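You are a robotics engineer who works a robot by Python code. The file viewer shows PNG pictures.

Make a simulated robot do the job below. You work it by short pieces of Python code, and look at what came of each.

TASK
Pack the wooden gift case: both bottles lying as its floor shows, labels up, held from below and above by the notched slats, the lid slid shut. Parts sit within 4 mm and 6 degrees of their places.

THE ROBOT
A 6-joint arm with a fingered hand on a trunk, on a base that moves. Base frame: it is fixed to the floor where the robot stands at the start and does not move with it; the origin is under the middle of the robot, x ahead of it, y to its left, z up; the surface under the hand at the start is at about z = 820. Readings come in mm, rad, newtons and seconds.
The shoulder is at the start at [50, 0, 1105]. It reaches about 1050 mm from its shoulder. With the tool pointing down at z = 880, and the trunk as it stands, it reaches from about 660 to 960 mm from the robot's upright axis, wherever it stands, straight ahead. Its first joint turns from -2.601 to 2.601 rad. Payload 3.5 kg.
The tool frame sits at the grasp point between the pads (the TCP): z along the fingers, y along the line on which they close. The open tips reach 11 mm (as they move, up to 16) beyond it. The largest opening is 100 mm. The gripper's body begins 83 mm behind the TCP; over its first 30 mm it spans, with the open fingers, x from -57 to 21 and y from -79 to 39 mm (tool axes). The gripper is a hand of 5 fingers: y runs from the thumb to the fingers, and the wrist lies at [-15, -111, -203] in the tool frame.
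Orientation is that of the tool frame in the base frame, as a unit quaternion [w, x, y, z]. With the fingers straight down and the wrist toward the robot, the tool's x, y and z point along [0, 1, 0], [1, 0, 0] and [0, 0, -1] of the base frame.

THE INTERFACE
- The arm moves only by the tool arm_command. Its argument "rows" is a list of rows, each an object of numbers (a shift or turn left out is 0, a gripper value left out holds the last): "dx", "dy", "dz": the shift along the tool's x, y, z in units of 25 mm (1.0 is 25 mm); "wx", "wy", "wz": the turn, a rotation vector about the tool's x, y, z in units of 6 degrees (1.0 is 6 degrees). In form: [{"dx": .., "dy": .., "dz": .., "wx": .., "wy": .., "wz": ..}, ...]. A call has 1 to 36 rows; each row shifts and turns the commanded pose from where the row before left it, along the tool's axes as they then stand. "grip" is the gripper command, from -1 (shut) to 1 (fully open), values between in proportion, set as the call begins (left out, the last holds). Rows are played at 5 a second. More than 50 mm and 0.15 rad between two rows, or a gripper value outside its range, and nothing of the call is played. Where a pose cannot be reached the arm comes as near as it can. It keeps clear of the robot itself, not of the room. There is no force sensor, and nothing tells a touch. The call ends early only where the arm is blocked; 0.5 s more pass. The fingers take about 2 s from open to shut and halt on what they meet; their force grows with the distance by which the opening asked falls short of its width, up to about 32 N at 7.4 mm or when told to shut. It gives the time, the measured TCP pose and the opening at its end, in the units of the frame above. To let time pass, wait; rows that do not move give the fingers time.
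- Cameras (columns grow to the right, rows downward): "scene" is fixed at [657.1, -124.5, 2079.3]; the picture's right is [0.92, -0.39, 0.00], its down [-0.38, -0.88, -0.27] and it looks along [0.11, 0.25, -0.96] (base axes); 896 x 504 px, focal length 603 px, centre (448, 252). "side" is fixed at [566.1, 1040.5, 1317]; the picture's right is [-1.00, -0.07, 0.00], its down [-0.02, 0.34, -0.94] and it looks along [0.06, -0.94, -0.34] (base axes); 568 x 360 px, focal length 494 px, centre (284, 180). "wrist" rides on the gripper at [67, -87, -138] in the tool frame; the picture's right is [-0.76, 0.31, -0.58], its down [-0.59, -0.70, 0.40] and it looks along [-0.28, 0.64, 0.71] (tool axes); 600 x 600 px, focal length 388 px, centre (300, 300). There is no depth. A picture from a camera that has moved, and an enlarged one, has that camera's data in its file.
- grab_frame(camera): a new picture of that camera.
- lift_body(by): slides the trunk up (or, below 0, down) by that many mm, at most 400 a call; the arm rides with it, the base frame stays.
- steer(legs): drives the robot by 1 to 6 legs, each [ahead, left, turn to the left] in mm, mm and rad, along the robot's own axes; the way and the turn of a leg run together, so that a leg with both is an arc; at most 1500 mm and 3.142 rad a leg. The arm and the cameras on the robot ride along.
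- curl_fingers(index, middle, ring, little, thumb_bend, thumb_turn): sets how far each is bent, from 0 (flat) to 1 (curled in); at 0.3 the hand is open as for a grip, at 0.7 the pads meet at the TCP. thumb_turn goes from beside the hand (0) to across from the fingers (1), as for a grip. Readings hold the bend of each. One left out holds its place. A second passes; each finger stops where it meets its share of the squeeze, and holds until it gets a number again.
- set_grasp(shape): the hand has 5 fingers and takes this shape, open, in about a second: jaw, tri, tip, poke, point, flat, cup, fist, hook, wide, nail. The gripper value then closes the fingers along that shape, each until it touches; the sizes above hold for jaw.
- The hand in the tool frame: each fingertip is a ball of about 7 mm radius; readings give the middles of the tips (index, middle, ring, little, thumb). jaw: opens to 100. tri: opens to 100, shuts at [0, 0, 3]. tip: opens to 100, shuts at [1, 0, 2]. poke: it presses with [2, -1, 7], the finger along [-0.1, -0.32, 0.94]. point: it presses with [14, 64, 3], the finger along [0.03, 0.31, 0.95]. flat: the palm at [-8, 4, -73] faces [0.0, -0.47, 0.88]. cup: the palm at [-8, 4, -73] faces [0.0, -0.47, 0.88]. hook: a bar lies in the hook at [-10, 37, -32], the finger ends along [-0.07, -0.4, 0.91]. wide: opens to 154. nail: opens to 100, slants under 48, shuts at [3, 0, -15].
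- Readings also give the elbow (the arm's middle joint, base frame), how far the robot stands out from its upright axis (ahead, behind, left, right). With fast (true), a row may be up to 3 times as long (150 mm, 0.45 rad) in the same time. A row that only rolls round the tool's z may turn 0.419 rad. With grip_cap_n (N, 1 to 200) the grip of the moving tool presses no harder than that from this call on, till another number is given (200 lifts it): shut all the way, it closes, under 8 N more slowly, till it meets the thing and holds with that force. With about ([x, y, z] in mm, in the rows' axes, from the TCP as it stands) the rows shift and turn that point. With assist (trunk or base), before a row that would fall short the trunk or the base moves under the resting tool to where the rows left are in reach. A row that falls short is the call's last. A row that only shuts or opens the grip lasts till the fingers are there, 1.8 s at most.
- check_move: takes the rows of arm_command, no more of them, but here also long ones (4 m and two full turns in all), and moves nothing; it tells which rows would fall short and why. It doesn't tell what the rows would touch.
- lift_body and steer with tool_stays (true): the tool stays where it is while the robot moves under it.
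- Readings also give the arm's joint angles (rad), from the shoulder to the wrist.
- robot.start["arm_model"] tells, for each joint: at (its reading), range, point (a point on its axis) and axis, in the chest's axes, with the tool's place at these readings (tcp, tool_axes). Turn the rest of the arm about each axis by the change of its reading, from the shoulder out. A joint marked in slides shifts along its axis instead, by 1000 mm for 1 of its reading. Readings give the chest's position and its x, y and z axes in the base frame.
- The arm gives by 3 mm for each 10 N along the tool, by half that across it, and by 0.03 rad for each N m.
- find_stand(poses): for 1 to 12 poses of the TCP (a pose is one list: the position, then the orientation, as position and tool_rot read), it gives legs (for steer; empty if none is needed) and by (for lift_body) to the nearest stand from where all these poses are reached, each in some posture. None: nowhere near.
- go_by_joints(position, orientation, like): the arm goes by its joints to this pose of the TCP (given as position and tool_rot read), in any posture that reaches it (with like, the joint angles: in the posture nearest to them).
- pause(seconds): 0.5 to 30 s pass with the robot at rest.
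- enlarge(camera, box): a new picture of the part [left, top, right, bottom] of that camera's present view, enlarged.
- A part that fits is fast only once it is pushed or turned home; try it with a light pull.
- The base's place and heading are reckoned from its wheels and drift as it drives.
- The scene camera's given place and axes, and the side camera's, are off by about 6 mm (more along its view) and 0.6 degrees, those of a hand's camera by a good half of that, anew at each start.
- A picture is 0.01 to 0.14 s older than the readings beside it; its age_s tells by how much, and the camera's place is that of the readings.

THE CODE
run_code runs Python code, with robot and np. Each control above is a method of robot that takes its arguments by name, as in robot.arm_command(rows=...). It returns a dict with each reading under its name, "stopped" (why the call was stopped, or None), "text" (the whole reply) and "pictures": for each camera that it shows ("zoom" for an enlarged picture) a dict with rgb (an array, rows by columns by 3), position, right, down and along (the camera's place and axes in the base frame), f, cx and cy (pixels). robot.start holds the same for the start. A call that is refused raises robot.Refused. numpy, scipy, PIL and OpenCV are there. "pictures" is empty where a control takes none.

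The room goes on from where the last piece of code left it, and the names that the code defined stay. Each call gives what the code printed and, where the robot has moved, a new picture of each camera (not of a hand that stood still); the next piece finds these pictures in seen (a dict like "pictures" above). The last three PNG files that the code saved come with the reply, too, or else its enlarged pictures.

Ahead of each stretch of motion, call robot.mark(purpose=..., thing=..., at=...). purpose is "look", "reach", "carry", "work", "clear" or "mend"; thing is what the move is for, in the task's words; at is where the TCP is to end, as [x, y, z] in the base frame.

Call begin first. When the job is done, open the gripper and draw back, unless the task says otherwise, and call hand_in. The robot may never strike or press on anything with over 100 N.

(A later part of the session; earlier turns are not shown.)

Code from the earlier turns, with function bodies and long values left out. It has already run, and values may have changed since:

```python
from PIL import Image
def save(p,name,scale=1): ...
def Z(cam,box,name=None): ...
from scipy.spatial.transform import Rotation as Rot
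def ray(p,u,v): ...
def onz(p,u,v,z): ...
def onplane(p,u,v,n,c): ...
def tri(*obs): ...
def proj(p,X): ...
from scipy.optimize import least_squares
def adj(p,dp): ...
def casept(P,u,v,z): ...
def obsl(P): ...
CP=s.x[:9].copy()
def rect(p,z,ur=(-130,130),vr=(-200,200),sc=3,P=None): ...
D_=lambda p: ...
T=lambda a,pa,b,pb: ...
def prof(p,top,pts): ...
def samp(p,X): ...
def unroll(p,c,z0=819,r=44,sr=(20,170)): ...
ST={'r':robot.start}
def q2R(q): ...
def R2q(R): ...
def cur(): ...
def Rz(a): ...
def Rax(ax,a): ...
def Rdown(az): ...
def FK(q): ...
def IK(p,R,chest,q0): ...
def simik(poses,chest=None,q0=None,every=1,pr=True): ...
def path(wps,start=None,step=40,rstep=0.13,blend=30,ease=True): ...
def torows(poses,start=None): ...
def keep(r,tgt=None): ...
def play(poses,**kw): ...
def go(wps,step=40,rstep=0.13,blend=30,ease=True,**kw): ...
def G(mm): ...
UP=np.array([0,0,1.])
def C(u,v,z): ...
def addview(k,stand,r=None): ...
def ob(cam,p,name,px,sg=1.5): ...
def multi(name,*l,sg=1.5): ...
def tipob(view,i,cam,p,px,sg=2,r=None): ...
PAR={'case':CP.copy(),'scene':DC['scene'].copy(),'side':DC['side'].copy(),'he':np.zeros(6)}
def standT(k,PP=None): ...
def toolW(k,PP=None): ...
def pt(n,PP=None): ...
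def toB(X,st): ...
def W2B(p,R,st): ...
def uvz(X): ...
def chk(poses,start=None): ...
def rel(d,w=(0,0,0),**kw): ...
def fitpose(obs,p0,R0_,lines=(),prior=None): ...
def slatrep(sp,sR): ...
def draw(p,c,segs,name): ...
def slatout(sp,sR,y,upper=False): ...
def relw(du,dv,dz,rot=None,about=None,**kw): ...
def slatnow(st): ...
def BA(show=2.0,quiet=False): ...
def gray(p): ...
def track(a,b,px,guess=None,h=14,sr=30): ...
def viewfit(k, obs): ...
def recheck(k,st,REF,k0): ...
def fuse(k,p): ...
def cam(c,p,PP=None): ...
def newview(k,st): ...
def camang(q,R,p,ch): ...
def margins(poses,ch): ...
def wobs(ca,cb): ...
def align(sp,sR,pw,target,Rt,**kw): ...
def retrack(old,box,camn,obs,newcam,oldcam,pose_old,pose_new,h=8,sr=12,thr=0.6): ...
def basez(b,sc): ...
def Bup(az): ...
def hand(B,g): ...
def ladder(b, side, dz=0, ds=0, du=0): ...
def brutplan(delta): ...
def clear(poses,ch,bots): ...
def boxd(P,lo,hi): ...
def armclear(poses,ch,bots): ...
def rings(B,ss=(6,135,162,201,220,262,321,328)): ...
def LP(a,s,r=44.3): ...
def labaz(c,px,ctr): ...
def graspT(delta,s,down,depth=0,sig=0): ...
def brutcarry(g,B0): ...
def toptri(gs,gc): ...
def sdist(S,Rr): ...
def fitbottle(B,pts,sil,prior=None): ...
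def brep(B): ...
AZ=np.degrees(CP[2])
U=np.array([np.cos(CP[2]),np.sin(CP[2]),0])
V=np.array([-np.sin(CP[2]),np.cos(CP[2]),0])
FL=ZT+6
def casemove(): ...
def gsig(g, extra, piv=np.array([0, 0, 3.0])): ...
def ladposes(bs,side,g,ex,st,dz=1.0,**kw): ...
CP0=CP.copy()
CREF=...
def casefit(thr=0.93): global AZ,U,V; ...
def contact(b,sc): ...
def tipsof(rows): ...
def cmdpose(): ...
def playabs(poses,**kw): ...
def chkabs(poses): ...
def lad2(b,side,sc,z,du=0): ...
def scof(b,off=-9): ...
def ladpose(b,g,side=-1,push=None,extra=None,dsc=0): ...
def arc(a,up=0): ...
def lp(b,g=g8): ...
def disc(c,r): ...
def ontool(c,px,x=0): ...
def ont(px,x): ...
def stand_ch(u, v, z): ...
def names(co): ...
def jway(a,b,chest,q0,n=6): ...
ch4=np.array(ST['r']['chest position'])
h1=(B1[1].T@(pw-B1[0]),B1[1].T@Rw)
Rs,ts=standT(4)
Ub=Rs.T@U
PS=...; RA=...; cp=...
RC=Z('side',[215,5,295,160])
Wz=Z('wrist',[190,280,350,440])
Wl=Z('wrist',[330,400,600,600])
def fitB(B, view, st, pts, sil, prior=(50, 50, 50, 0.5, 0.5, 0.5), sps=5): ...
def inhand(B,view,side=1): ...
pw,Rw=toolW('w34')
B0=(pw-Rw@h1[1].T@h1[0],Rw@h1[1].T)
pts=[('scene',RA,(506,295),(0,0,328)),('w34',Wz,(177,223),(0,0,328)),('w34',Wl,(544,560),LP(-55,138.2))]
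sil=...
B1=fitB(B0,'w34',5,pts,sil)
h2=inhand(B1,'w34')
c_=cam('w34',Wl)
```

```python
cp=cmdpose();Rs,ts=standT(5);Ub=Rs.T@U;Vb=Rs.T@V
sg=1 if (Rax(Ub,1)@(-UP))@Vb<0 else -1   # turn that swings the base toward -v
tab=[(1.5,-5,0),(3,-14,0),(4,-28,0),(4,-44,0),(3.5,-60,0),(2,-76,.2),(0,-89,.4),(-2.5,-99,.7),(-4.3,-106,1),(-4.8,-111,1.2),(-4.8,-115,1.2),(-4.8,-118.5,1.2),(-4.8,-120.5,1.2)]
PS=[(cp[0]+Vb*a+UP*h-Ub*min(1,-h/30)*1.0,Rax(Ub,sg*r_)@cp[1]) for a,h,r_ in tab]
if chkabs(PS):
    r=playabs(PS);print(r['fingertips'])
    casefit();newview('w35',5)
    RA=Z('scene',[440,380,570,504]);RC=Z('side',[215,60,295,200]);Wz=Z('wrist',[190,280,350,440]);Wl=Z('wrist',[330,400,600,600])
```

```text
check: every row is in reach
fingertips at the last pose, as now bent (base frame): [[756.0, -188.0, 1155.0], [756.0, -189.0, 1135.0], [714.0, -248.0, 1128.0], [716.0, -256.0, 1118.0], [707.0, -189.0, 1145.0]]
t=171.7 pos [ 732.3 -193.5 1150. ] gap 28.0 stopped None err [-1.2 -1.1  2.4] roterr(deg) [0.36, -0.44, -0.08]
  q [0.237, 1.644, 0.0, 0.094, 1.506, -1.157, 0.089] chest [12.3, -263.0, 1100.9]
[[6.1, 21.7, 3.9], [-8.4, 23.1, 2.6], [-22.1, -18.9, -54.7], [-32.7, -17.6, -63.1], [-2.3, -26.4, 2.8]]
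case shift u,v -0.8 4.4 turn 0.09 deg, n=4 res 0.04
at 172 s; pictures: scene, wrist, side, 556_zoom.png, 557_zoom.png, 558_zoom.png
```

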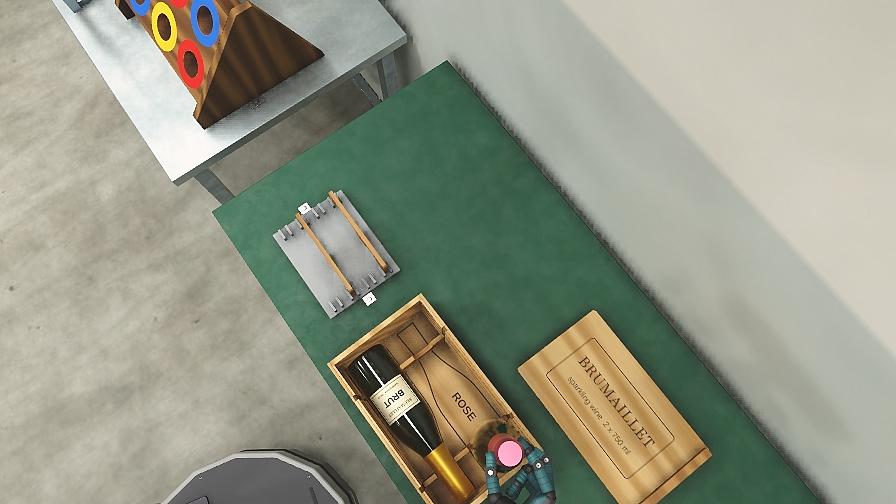

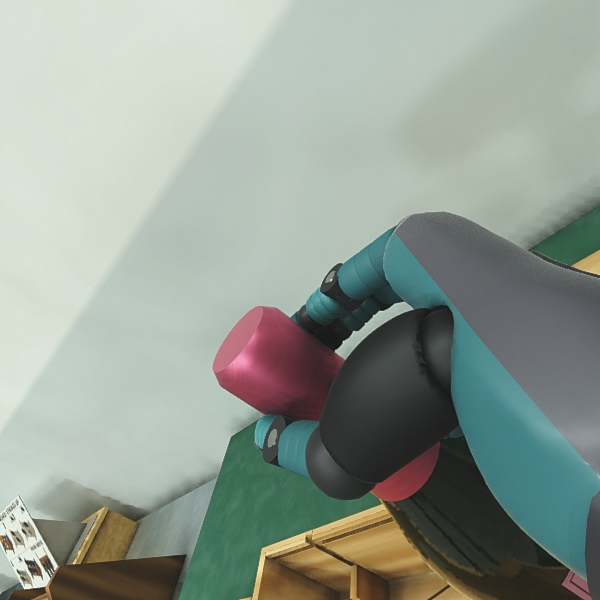

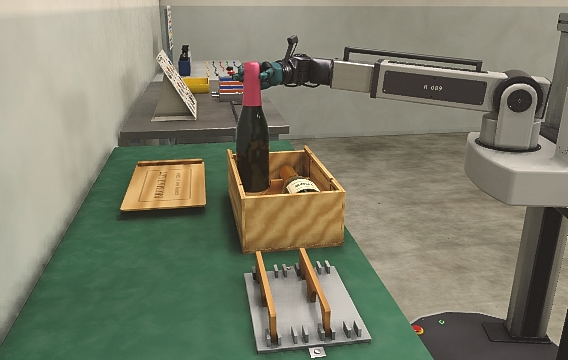

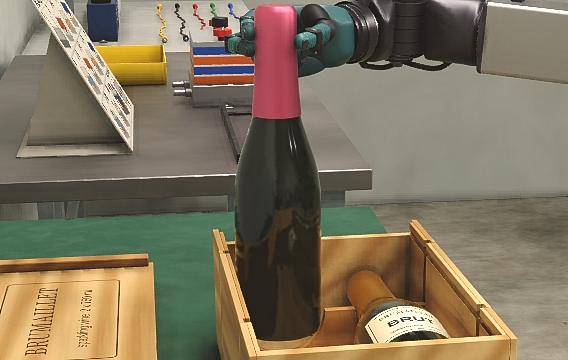

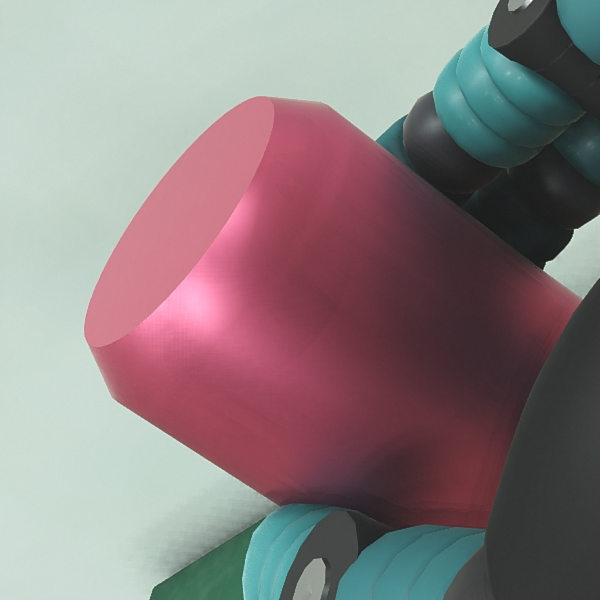

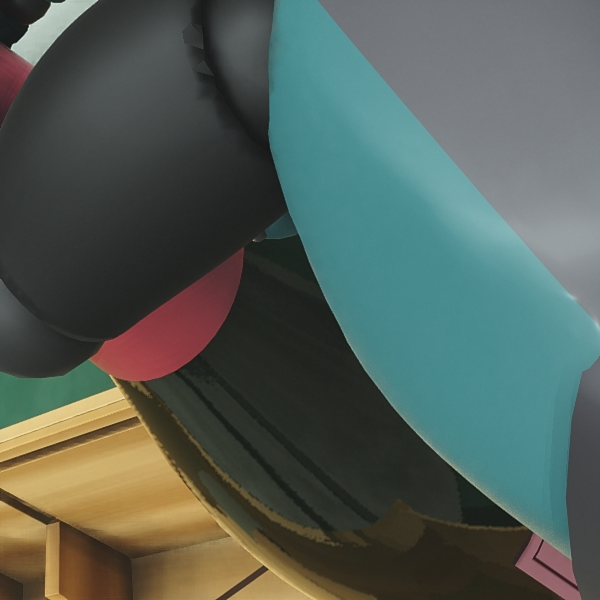

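```python
RA=Z('scene',[455,405,555,490]);RD=Z('side',[228,150,288,200])
```

```text
at 172 s; pictures: 560_zoom.png, 561_zoom.png
```

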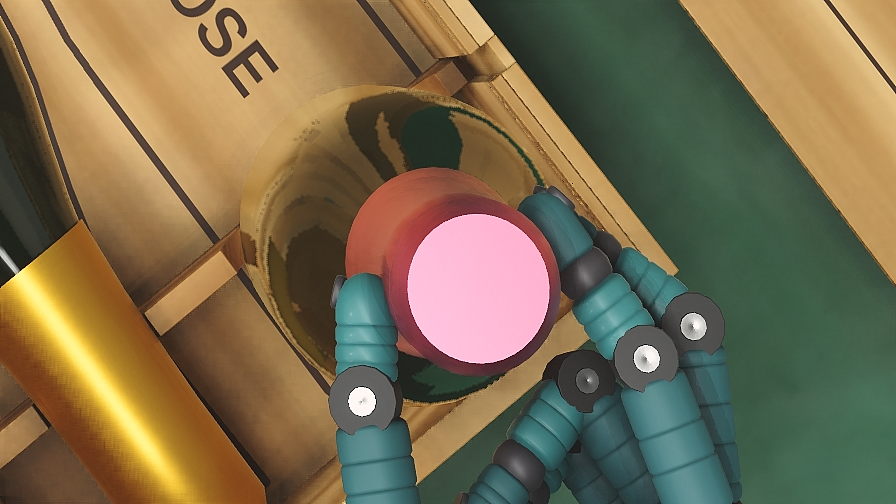

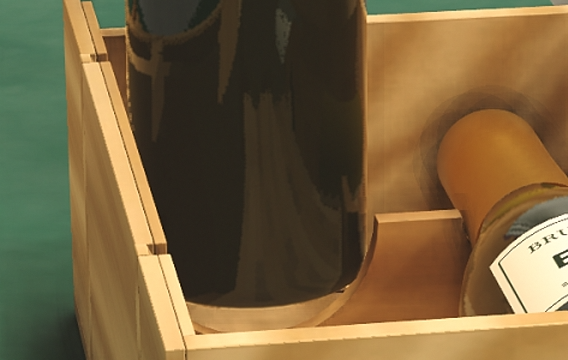

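```python
pw,Rw=toolW('w35');B0=(pw-Rw@h2[1].T@h2[0],Rw@h2[1].T);brep(B0)
pts=[('scene',RA,(478,289),(0,0,328)),('w35',Wz,(184,216),(0,0,328)),('w35',Wl,(515,565),LP(-55,138.2))]
sil=[('scene',RA,p) for p in [(240,220),(290,112),(375,85),(500,130),(440,402),(285,335)]]+[('side',RD,p) for p in [(367,100),(126,20),(260,333)]]+[('side',RC,p) for p in [(235,210),(321,205),(254,30),(298,30),(251,115),(300,115)]]+[('w35',Wz,p) for p in [(375,141),(560,281),(130,410),(260,491)]]+[('w35',Wl,p) for p in [(115,382),(185,485),(290,583)]]
B1=fitB(B0,'w35',5,pts,sil,sps=1.5);brep(B1);h3=inhand(B1,'w35')
draw(RA,cam('scene',RA),rings(B1),'a.png');draw(RD,cam('side',RD),rings(B1,(0,6)),'b.png')
```

```text
base [  48.8 -135.2  854.7] top [  47.1 -124.9 1182.5] label dir(u,v,z) [-0.003, -1.0, 0.031]
res mm [ 0.1 -0.   0.3  1.   0.   0.  -0.5  0.2 -0.2 -1.3 -0.3 -0.2 -0.2 -0.6  7.2 -1.1 -0.4 -0.1  1.5  1.  -0.7  0.6 -0.2  0.6 -0.3 -0.3  1.6 -0.1] stand corr [-1.1 -0. ]
base [  48.7 -121.3  852.9] top [  46.6 -125.5 1180.8] label dir(u,v,z) [0.006, -1.0, -0.013]
grip [  0.1   1.2 298.1] delta 15.2 sigma -2.3 beta 90.7 sc 41.0 z 25.5 rest [27.8 37.9 43.8  0.6] tcp [  48.1 -125.2 1150.9]
at 172 s; pictures: a.png, b.png
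```

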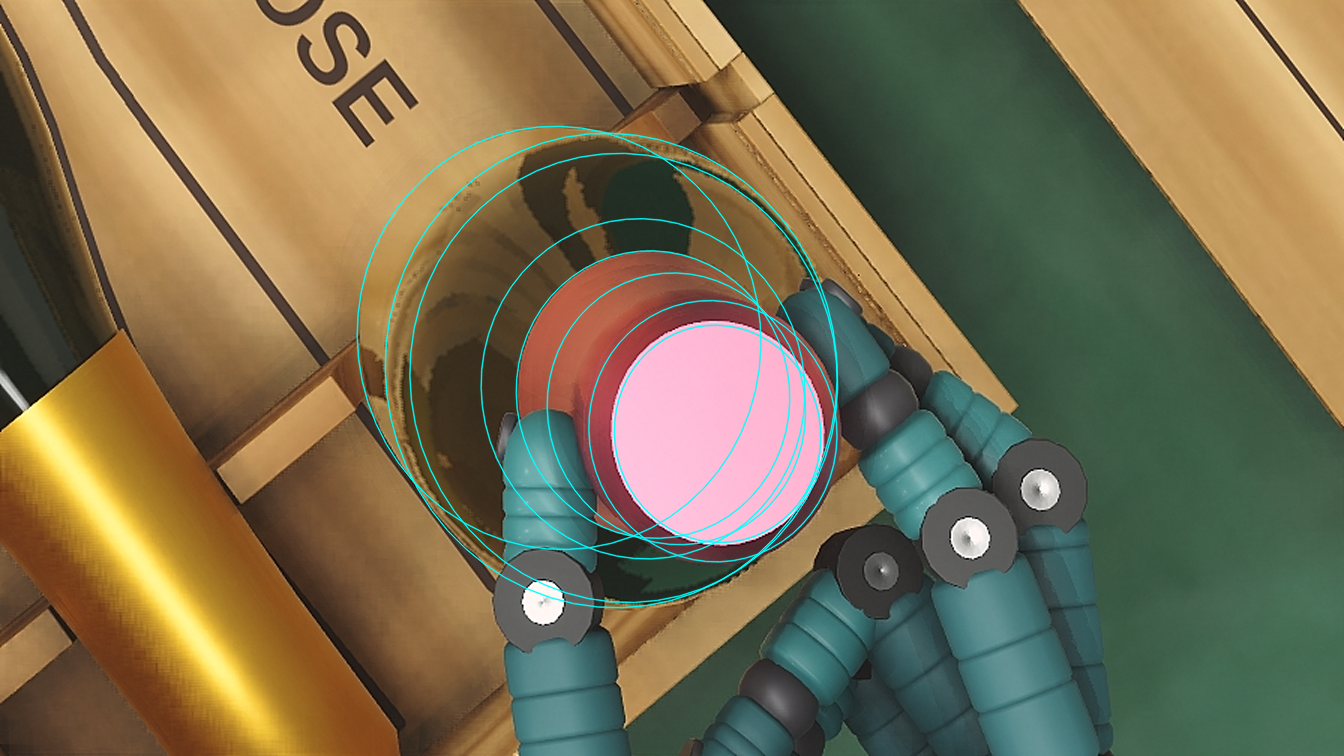

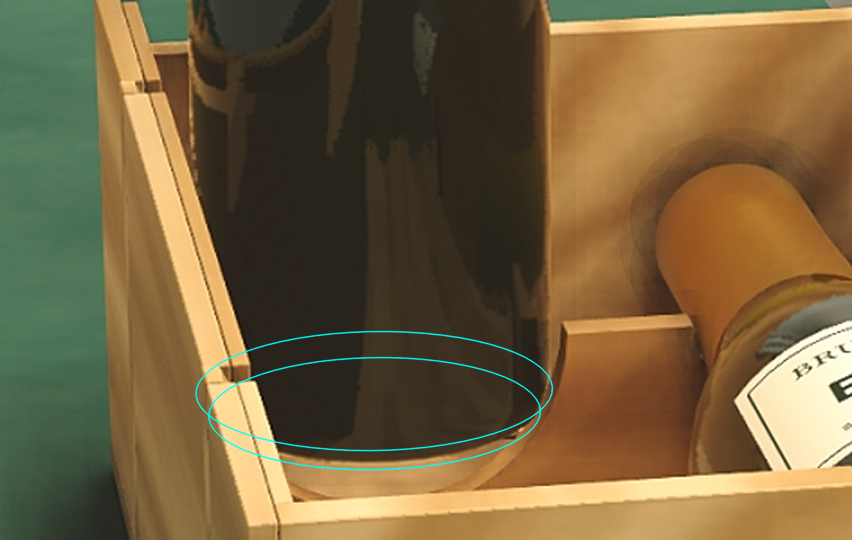

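```python
print(np.round(h2[1],3).tolist(),np.round(h3[1],3).tolist())
cp=cmdpose()
tab=[(0,3,0),(-.5,7,.3),(-1.5,10,1.2),(-2.8,11,2.2),(-3.6,10.5,3),(-3.8,9,3.3),(-3.8,6,3.3),(-3.8,3,3.3),(-3.8,0.5,3.3),(-3.8,-1,3.3)]
PS=[(cp[0]+Vb*a+UP*h+Ub*min(1,-a/3)*1.0,Rax(Ub,sg*r_)@cp[1]) for a,h,r_ in tab]
if chkabs(PS):
    robot.mark(purpose='mend',thing='Rose bottle',at=[float(x) for x in PS[-1][0]])
    r=playabs(PS);print(r['fingertips'])
    casefit();newview('w36',5)
    RC=Z('side',[215,60,295,200]);Wz=Z('wrist',[190,280,350,440]);Wl=Z('wrist',[330,400,600,600]);RA=Z('scene',[455,405,555,490])
    for n,p in(('a',RC),('b',Wl),('c',RA)): Image.fromarray(np.array(p['rgb']).astype('uint8')).save(n+'.png')
```

```text
[[0.01, 0.254, -0.967], [0.026, 0.967, 0.254], [1.0, -0.027, 0.003]] [[-0.034, 0.262, -0.964], [0.027, 0.965, 0.262], [0.999, -0.017, -0.04]]
check: every row is in reach
fingertips at the last pose, as now bent (base frame): [[757.0, -191.0, 1152.0], [758.0, -194.0, 1137.0], [716.0, -252.0, 1130.0], [718.0, -261.0, 1120.0], [708.0, -193.0, 1145.0]]
t=174.0 pos [ 734.2 -196.1 1146.6] gap 28.2 stopped None err [-1.5 -0.5 -0.1] roterr(deg) [0.16, 0.12, 0.02]
  q [0.243, 1.656, 0.0, 0.098, 1.457, -1.168, 0.08] chest [13.1, -264.0, 1099.8]
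[[5.1, 21.0, 3.3], [-9.7, 22.7, 3.7], [-22.1, -18.9, -54.7], [-32.7, -17.6, -63.1], [-3.1, -27.3, 3.2]]
case shift u,v -0.8 4.3 turn 0.08 deg, n=4 res 0.26
at 174 s; pictures: scene, wrist, side, a.png, b.png, c.png
```

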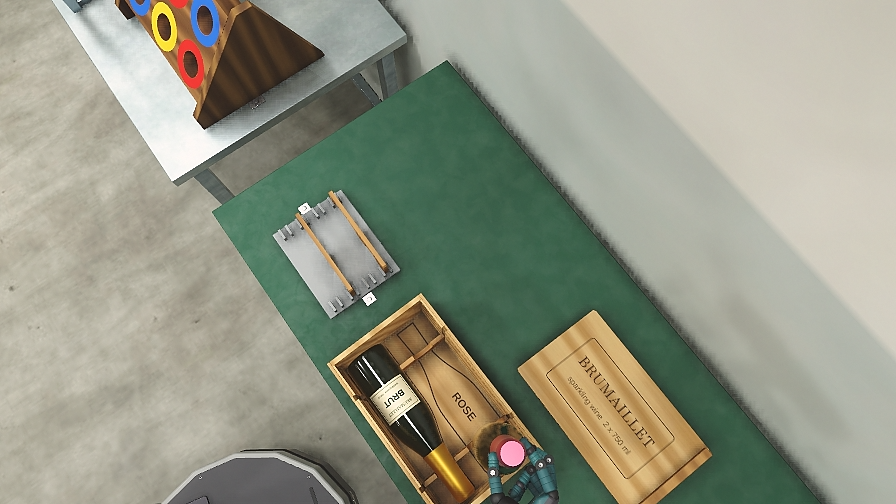

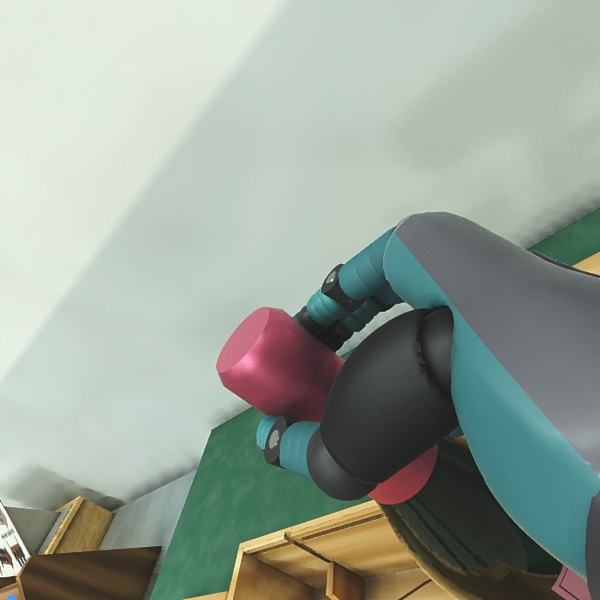

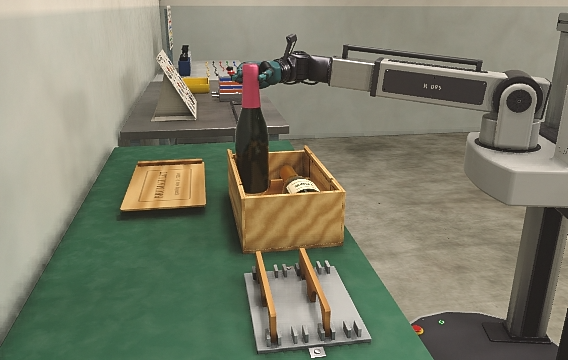

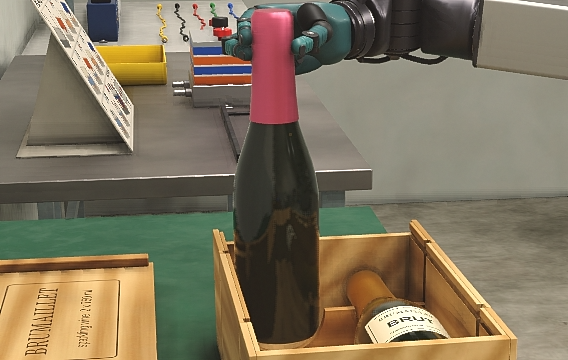

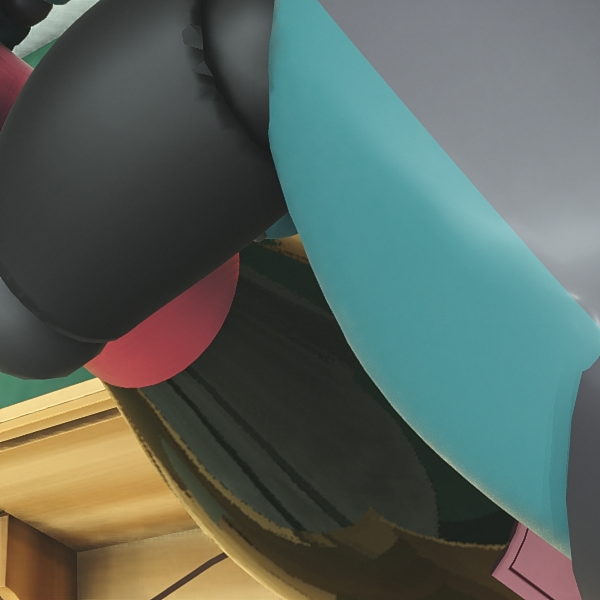

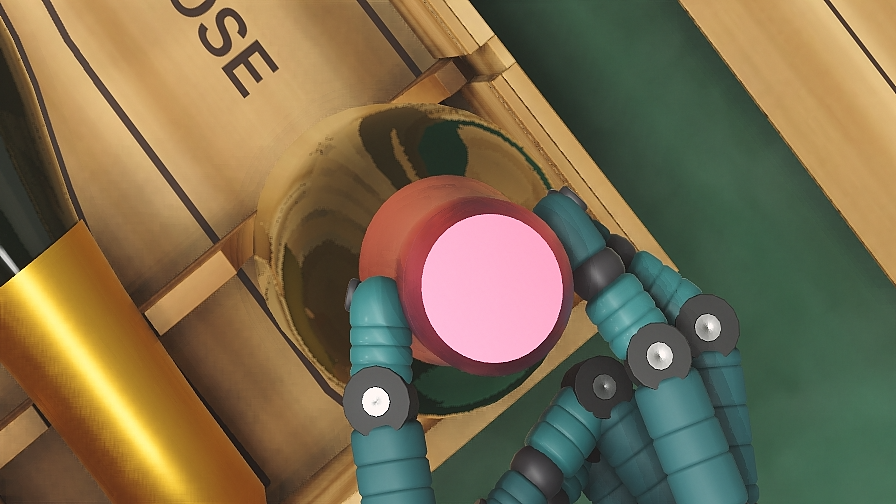

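```python
pw,Rw=toolW('w36');B0=(B1[0]-V*7-UP*3,B1[1])
pts=[('scene',RA,(492,288),(0,0,328)),('w36',Wl,(492,575),LP(-55,138.2))]
cq=cam('w36',Wz)
sil=[('scene',RA,p) for p in [(254,235),(305,130),(390,103),(515,141),(450,415),(297,348)]]+[('side',RC,p) for p in [(233,210),(319,205),(252,30),(295,30),(249,120),(298,120),(273,9)]]+[('w36',Wl,p) for p in [(102,382),(172,485),(278,590)]]
Wf=robot.grab_frame(camera='wrist')['pictures']['wrist']
pts+=[('w36',Wf,(244.5,339),(0,0,328))]
B1=fitB(B0,'w36',5,pts,sil,sps=1.0);brep(B1);h4=inhand(B1,'w36')
draw(RA,cam('scene',RA),rings(B1),'a.png');draw(Wz,cq,rings(B1,(297,321,328)),'b.png')
```

```text
res mm [-0.4  0.6 -0.4 -0.3 -0.3  0.1 -0.3  0.3  0.  -0.4 -0.3 -0.  -0.5 -0.5 -0.5  1.2  1.1 -0.7  0.7  0.1  0.9 -0.4] stand corr [1.  0.9]
base [  48.7 -129.1  848.4] top [  48.9 -127.8 1176.4] label dir(u,v,z) [-0.012, -1.0, 0.004]
grip [ -0.7   1.5 298.8] delta 14.1 sigma -4.6 beta 89.8 sc 33.2 z 21.1 rest [21.7 32.3 45.2  0.8] tcp [  50.4 -127.2 1147.2]
at 174 s; pictures: a.png, b.png
```

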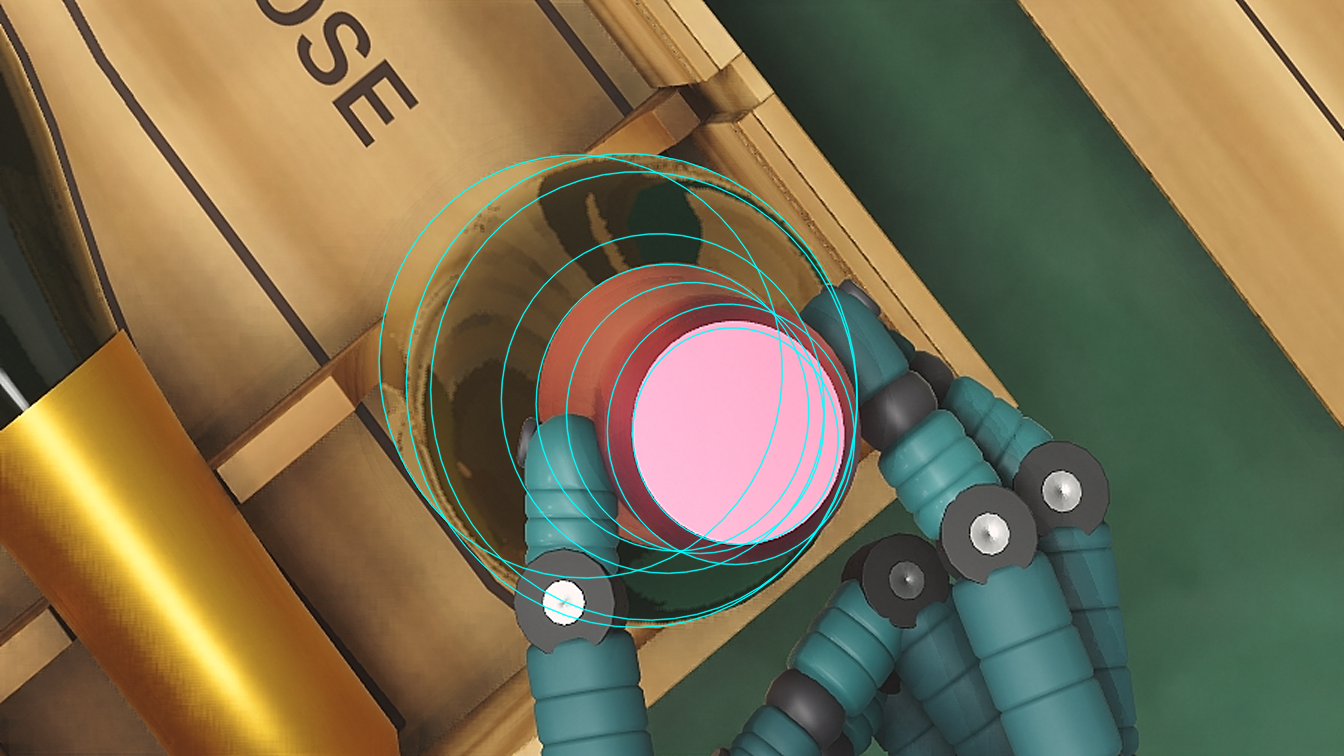

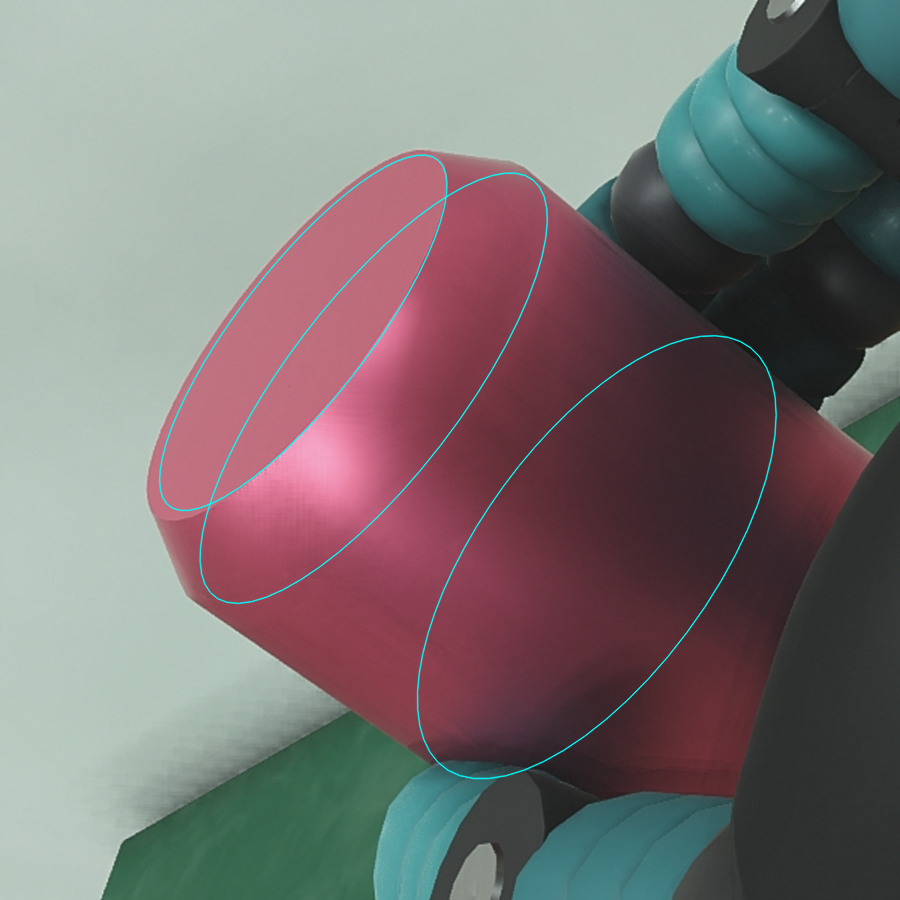

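```python
def lp(b,g=h4):
    return ladpose(b,g,side=1,push=np.interp(b,[0,8,20,50,80,88],[0,0.5,0.7,1.2,1.0,1.0]),extra=np.interp(b,[45,84],[5.5,0]),dsc=np.interp(b,[20,45,80,90],[0,-1.0,-1.0,-1.7]))
bs=[88.7,86.7]+list(np.arange(84,50,-2.5))
PS=[W2B(*lp(b),5) for b in bs]
print(W2B(*lp(89.8),5)[0],cmdpose()[0])
if chkabs(PS+[W2B(*lp(b),5) for b in np.arange(48,-1,-4)]):
    robot.mark(purpose='carry',thing='Rose bottle',at=[float(x) for x in W2B(*lp(0),5)[0]])
    r=playabs(PS);print(r['fingertips'])
    casefit();newview('w37',5)
    RC=Z('side',[205,60,315,200]);Wf=robot.grab_frame(camera='wrist')['pictures']['wrist'];RA=Z('scene',[420,340,550,490])
    for n,p in(('a',RC),('c',RA)): Image.fromarray(np.array(p['rgb']).astype('uint8')).save(n+'.png')
```

```text
[ 734.7 -196.  1147.2] [ 735.6 -195.7 1146.7]
check: every row is in reach
fingertips at the last pose, as now bent (base frame): [[688.0, 69.0, 880.0], [693.0, 55.0, 881.0], [643.0, 29.0, 926.0], [645.0, 19.0, 935.0], [644.0, 50.0, 869.0]]
t=177.6 pos [ 688.5  -26.2 1093.3] gap 27.9 stopped None err [-2.2  2.   2.6] roterr(deg) [-0.17, -0.3, 0.18]
  q [-0.108, 1.738, 0.0, 0.042, 0.867, -0.895, 0.063] chest [11.0, -262.2, 1101.0]
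[[9.9, 21.8, 4.8], [-6.8, 21.6, 1.9], [-22.1, -18.9, -54.7], [-32.7, -17.6, -63.1], [0.8, -27.7, 2.5]]
case shift u,v -0.6 7.1 turn 0.35 deg, n=5 res 11.76
at 178 s; pictures: scene, wrist, side, a.png, c.png
```

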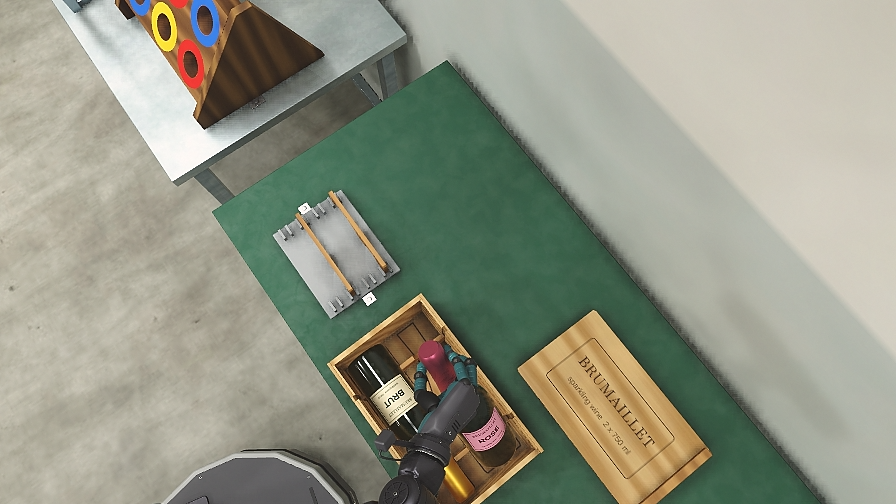

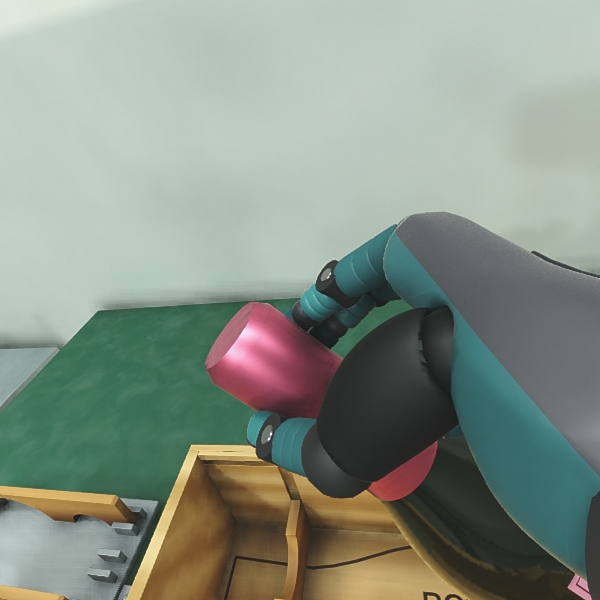

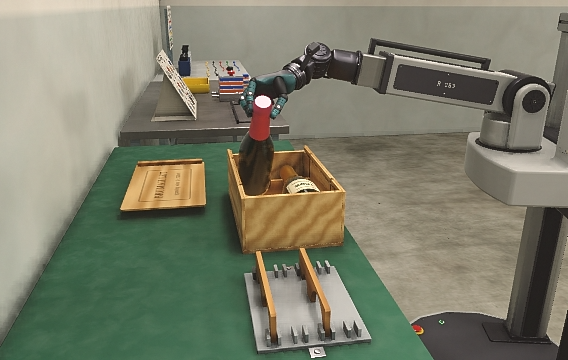

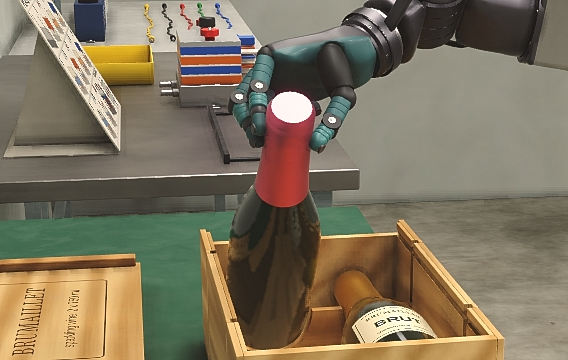

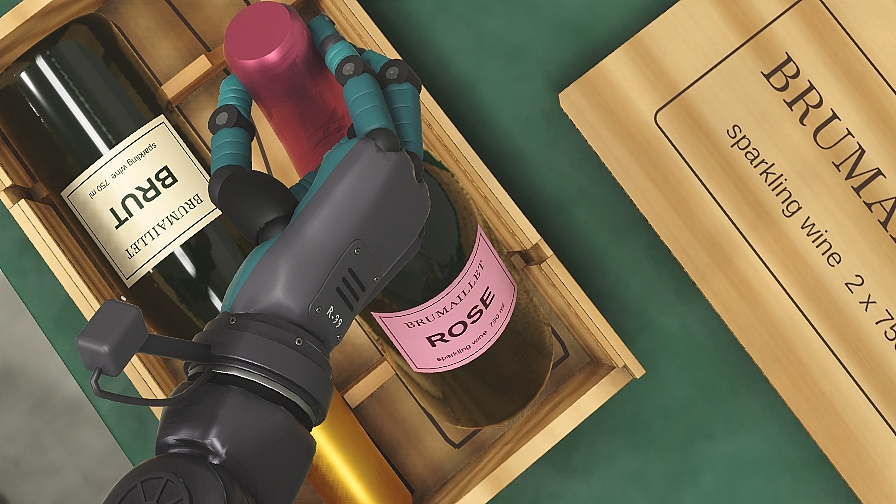

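```python
def casefit(thr=0.93):
    global U,V,AZ
    A=[];B=[];zs={}
    for ref,box,px in CREF:
        if tuple(box) not in zs: zs[tuple(box)]=Z('scene',box)
        z=zs[tuple(box)];c=cam('scene',z);X=onz(c,*px,CP0[5]);d=X-[CP0[0],CP0[1],0];loc=Rz(-np.degrees(CP0[2]))@d
        q,s=track(ref,z,px,proj(c,C(*loc)),h=14,sr=45)
        if s>thr: A.append(loc);B.append(onz(c,*q,CP0[5]))
    while True:
        def f(x):
            P=CP.copy();P[:3]=x;return np.concatenate([(casept(P,*a)-b)[:2] for a,b in zip(A,B)])
        s=least_squares(f,CP[:3].copy(),x_scale=[1,1,.01],loss='soft_l1',f_scale=.3);e=np.hypot(*s.fun.reshape(-1,2).T)
        if e.max()<0.8 or len(A)<=2: break
        i=e.argmax();A.pop(i);B.pop(i)
    CP[:3]=s.x
    AZ=np.degrees(CP[2]);U=np.array([np.cos(CP[2]),np.sin(CP[2]),0]);V=np.array([-np.sin(CP[2]),np.cos(CP[2]),0])
    d=CP[:2]-CP0[:2];print('case shift u,v %.1f %.1f turn %.2f deg, n=%d res %.2f'%(d@U[:2],d@V[:2],np.degrees(CP[2]-CP0[2]),len(A),e.max()))
casefit()
pw,Rw=toolW('w37');gx=gsig(h4,4.5);B0=(pw-Rw@gx[1].T@gx[0],Rw@gx[1].T);brep(B0)
pts=[('scene',RA,(259,32),(0,0,328)),('side',RC,(292,107),(0,0,328)),('w37',Wf,(229,334),(0,0,328)),('scene',RA,(371,313),LP(-55,138.2)),('scene',RA,(480,225),LP(55,138.2)),('scene',RA,(413,370),LP(-55,73.5)),('scene',RA,(517,285),LP(55,73.5))]
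for n,p,px,X in pts: print(px,proj(cam(n,p),B0[0]+B0[1]@np.array(X)))
sil=[('side',RC,p) for p in [(226,275),(321,235),(254,188),(309,190)]]+[('scene',RA,p) for p in [(552,350),(480,428)]]
B1=fitB(B0,'w37',5,pts,sil,sps=1.0);brep(B1);h5=inhand(B1,'w37');print('plan sc',scof(51))
draw(RA,cam('scene',RA),rings(B1),'a.png')
```

```text
case shift u,v -0.8 4.3 turn 0.09 deg, n=4 res 0.14
base [  48.5 -138.1  860.5] top [  46.8   66.4 1116.9] label dir(u,v,z) [0.001, -0.782, 0.624]
(259, 32) [261.2  38.1]
(292, 107) [291.6 111. ]
(229, 334) [240.5 340.3]
(371, 313) [375.5 320.8]
(480, 225) [483.7 231.6]
(413, 370) [419.6 380. ]
(517, 285) [523.4 293.5]
res mm [-0.4  0.2 -0.3  0.2  0.9  0.  -0.7 -0.1 -1.  -0.5 -0.1  0.5 -0.1 -0.1  0.2  0.4 -2.1 -0.3 -0.9  0.1] stand corr [ 0.3 -0.6]
base [  48.5 -131.   860.7] top [  47.1   69.  1120.6] label dir(u,v,z) [-0.002, -0.793, 0.61]
grip [  0.1   1.3 293.6] delta 14.0 sigma -1.0 beta 52.4 sc 31.3 z 33.3 rest [35.2 32.7 24.9  0.7] tcp [  48.6   48.  1093.4]
plan sc 22.862984419735806
at 178 s; pictures: a.png
```

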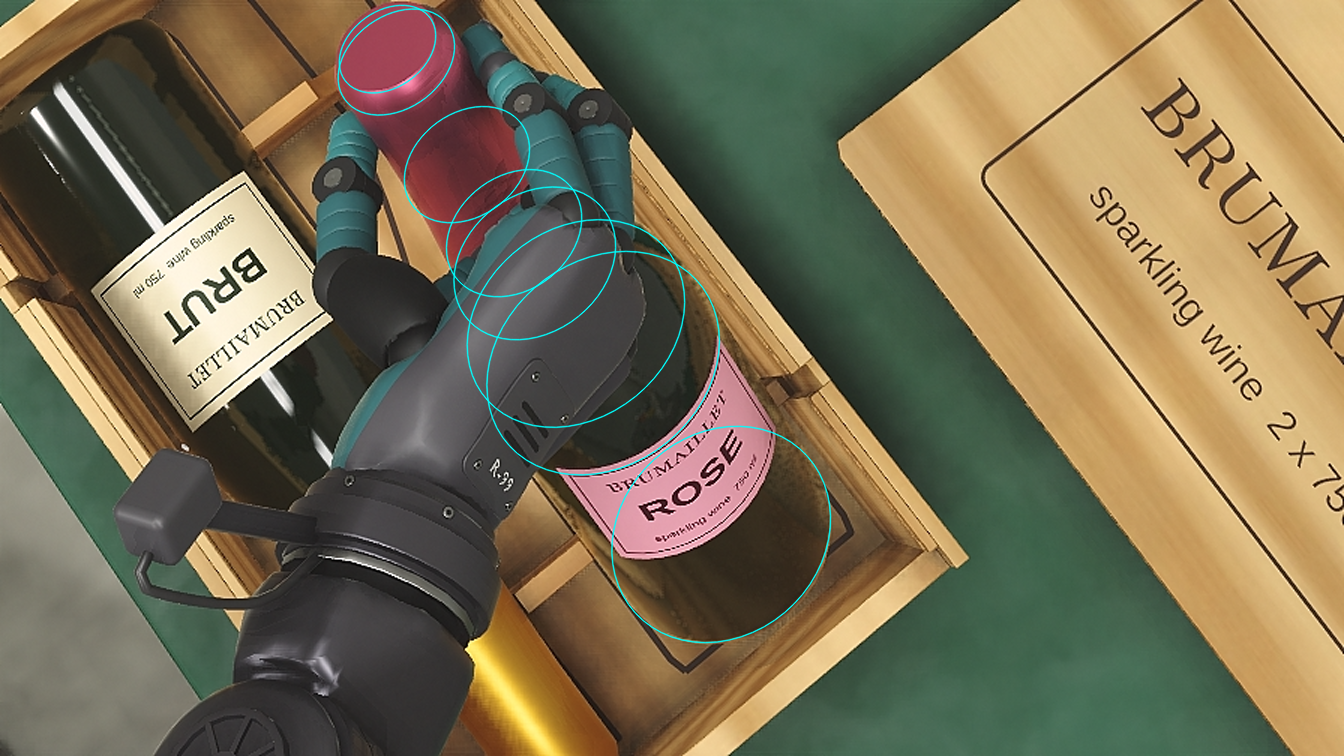

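```python
bs=[50,48,46,44,42,40,38,36,35]
PS=[W2B(*lp(b),5) for b in bs]
if chkabs(PS):
    r=playabs(PS);print(r['fingertips'])
    casefit();newview('w38',5)
    RC=Z('side',[205,90,315,210]);Wf=robot.grab_frame(camera='wrist')['pictures']['wrist'];RA=Z('scene',[400,320,550,490])
    for n,p in(('a',RC),('c',RA)): Image.fromarray(np.array(p['rgb']).astype('uint8')).save(n+'.png')
```

```text
check: every row is in reach
fingertips at the last pose, as now bent (base frame): [[697.0, 35.0, 1037.0], [700.0, 21.0, 1028.0], [658.0, -30.0, 1057.0], [661.0, -43.0, 1058.0], [651.0, 22.0, 1023.0]]
t=179.7 pos [ 677.    22.6 1030.8] gap 28.9 stopped None err [-0.3  0.2  0.2] roterr(deg) [-0.13, 0.21, -0.16]
  q [-0.271, 1.688, 0.0, 0.033, 0.525, -0.766, 0.134] chest [13.3, -262.4, 1099.7]
[[9.3, 22.2, 3.5], [-7.3, 22.4, 3.2], [-22.1, -18.9, -54.7], [-32.7, -17.6, -63.1], [0.3, -27.6, 2.9]]
case shift u,v -0.8 4.4 turn 0.10 deg, n=5 res 0.14
at 180 s; pictures: scene, wrist, side, a.png, c.png
```

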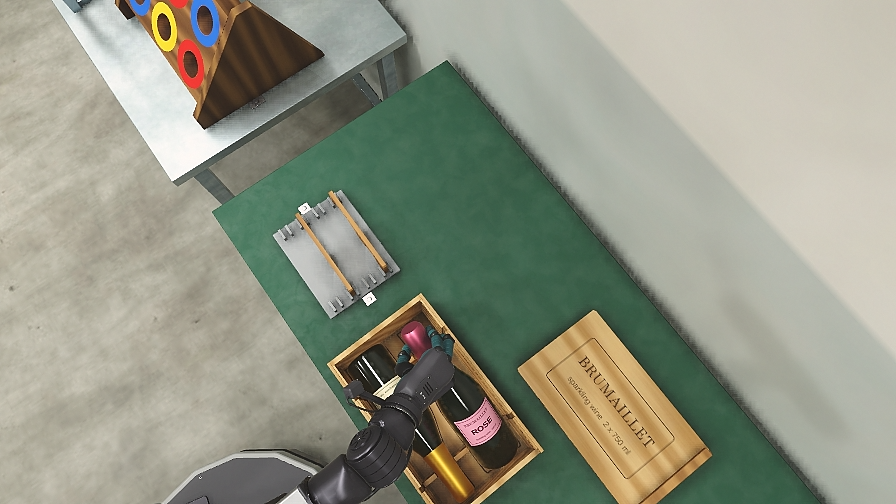

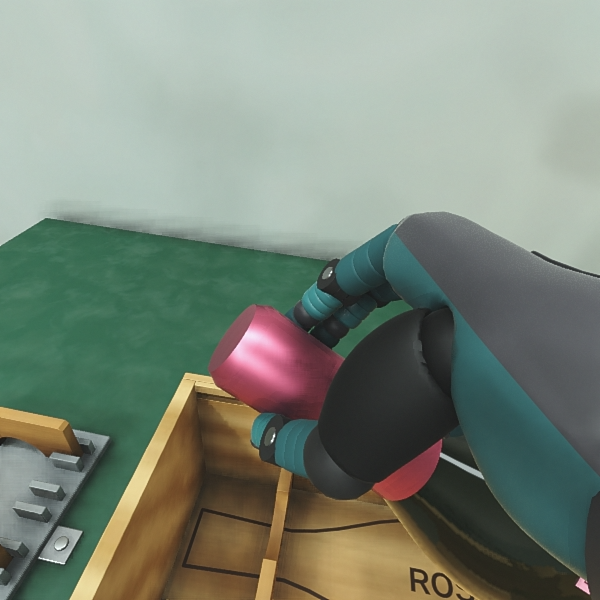

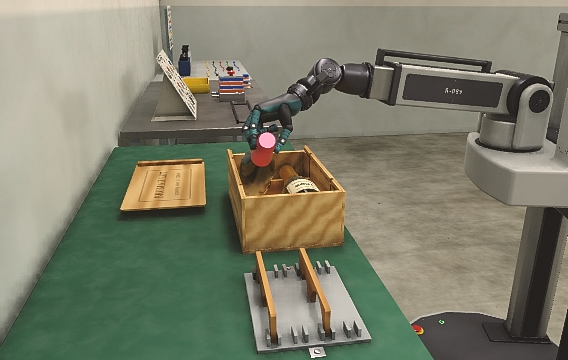

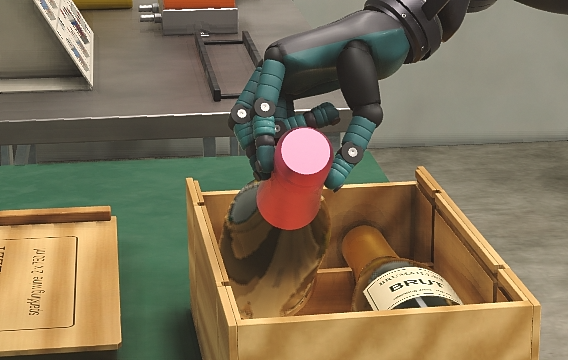

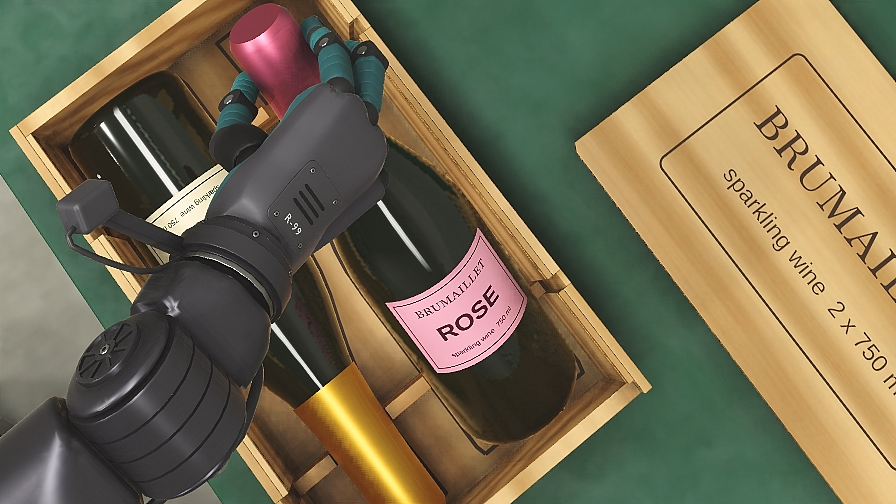

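```python
pw,Rw=toolW('w38');gx=gsig(h5,1.5);B0=(pw-Rw@gx[1].T@gx[0],Rw@gx[1].T);brep(B0)
pts=[('scene',RA,(255,23),(0,0,328)),('side',RC,(305,152),(0,0,328)),('w38',Wf,(232,338),(0,0,328)),('scene',RA,(386,303),LP(-55,138.2)),('scene',RA,(479,228),LP(55,138.2)),('scene',RA,(437,373),LP(-55,73.5)),('scene',RA,(527,297),LP(55,73.5))]
for n,p,px,X in pts: print(px,proj(cam(n,p),B0[0]+B0[1]@np.array(X)))
sil=[('side',RC,p) for p in [(219,245),(331,225),(257,200)]]+[('scene',RA,p) for p in [(578,370),(505,443)]]
B1=fitB(B0,'w38',5,pts,sil,sps=1.0);brep(B1);h6=inhand(B1,'w38');print('plan sc',scof(35))
FING=[('mid pip',(-9,47.1,-31.6),8.5),('mid dip',(-9,33,-10),7.5),('idx pip',(9,32.8,-33),8),('thumb ip',(0,-35,-17),8.5),('thumb mcp',(0,-45,-50),10.8),('thumb tip',(0,-27.6,3),7),('mid tip',(-7.3,22.4,3.2),7.5),('ring pip',(-26,25,-33),8),('cam',(67,-87,-138),30)]
for dd in (0,):
    e=hand(lad2(0,1,0,51.6),h6)
    for nm,P,r_ in FING:
        q=uvz(e[0]+e[1]@np.array(P));print(nm,q,'wall %.1f brut %.1f'%(99.5-q[0]-r_,np.hypot(q[0]+49.5,q[2]-879)-44-r_))
```

```text
base [  45.8 -141.1  860.2] top [  48.6  126.2 1050.2] label dir(u,v,z) [-0.001, -0.579, 0.815]
(255, 23) [255.5  21.7]
(305, 152) [304.  151.4]
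(232, 338) [230.  334.6]
(386, 303) [381.7 302.6]
(479, 228) [475.8 227.6]
(437, 373) [432.8 373.1]
(527, 297) [524.3 299. ]
res mm [  0.3   1.    0.1   0.3   0.    0.1  -0.4   0.2  -0.6  -0.8   0.1  -0.1   0.1   0.1  -0.2   0.9 -12.4   1.3  -0.2] stand corr [-0.1 -0.1]
base [  48.6 -142.   858.5] top [  47.7  125.  1049.1] label dir(u,v,z) [0.011, -0.581, 0.814]
grip [  0.5   1.8 295.1] delta 14.7 sigma 0.2 beta 35.5 sc 20.3 z 31.2 rest [34.7  5.4 37.7  1. ] tcp [  49.6   98.  1030.4]
plan sc 15.802348176107175
mid pip [ 88.3 123.  921.8] wall 2.7 brut 91.8
mid dip [ 80.1 123.3 897.4] wall 11.9 brut 79.4
idx pip [ 74.3 141.2 919.7] wall 17.2 brut 78.3
thumb ip [ 12.7 133.3 887. ] wall 78.3 brut 10.2
thumb mcp [ -5.4 133.4 916.4] wall 94.1 brut 3.0
thumb tip [ 24.9 133.3 869.5] wall 67.6 brut 24.0
mid tip [ 73.2 125.2 881.9] wall 18.8 brut 71.3
ring pip [ 66.3 106.3 917.5] wall 25.2 brut 70.0
cam [-67.3 200.7 991.3] wall 136.8 brut 39.7
at 180 s; pictures: none, as the robot has not moved
```

```python
def lp(b,g=h6):
    bb=max(b,0);sc=scof(bb)+np.interp(b,[0,6,12,22,35.5],[-3.5,-3.8,-3.3,-0.5,4.3])
    z=(basez(bb,scof(bb)) if b>=0 else 51.5-b*1.08)+np.interp(b,[15,35.5],[0,-2])
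    return hand(lad2(b,1,sc,z),g)
print(W2B(*lp(35.5),5)[0],cmdpose()[0],np.degrees(Rot.from_matrix(W2B(*lp(35.5),5)[1]@cmdpose()[1].T).as_rotvec()))
bs=[34.3,32.3]+list(np.arange(30,10,-2.5))+[10.3,9]
PS=[W2B(*lp(b),5) for b in bs]
if chkabs(PS+[W2B(*lp(b),5) for b in (6,3,0)]):
    r=playabs(PS);print(r['fingertips'])
    casefit();newview('w39',5)
    RC=Z('side',[215,120,315,210]);Wf=robot.grab_frame(camera='wrist')['pictures']['wrist'];RA=Z('scene',[385,300,550,490])
    for n,p in(('a',RC),('c',RA)): Image.fromarray(np.array(p['rgb']).astype('uint8')).save(n+'.png')
```

```text
[ 677.7   22.5 1030.5] [ 677.3   22.5 1030.5] [-0.1 -0.2 -0.7]
check: every row is in reach
fingertips at the last pose, as now bent (base frame): [[689.0, 67.0, 881.0], [693.0, 51.0, 882.0], [643.0, 23.0, 928.0], [646.0, 14.0, 936.0], [645.0, 47.0, 870.0]]
t=182.5 pos [667.7  54.8 918.5] gap 29.2 stopped None err [-1.6  0.4  0.9] roterr(deg) [0.08, 0.18, 0.07]
  q [-0.469, 1.538, 0.0, 0.04, -0.131, -0.635, 0.379] chest [11.9, -263.0, 1100.5]
[[9.6, 22.1, 3.9], [-7.3, 22.4, 3.2], [-22.1, -18.9, -54.7], [-32.7, -17.6, -63.1], [1.3, -28.1, 3.8]]
case shift u,v -0.8 4.3 turn 0.09 deg, n=4 res 0.13
at 182 s; pictures: scene, wrist, side, a.png, c.png
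```

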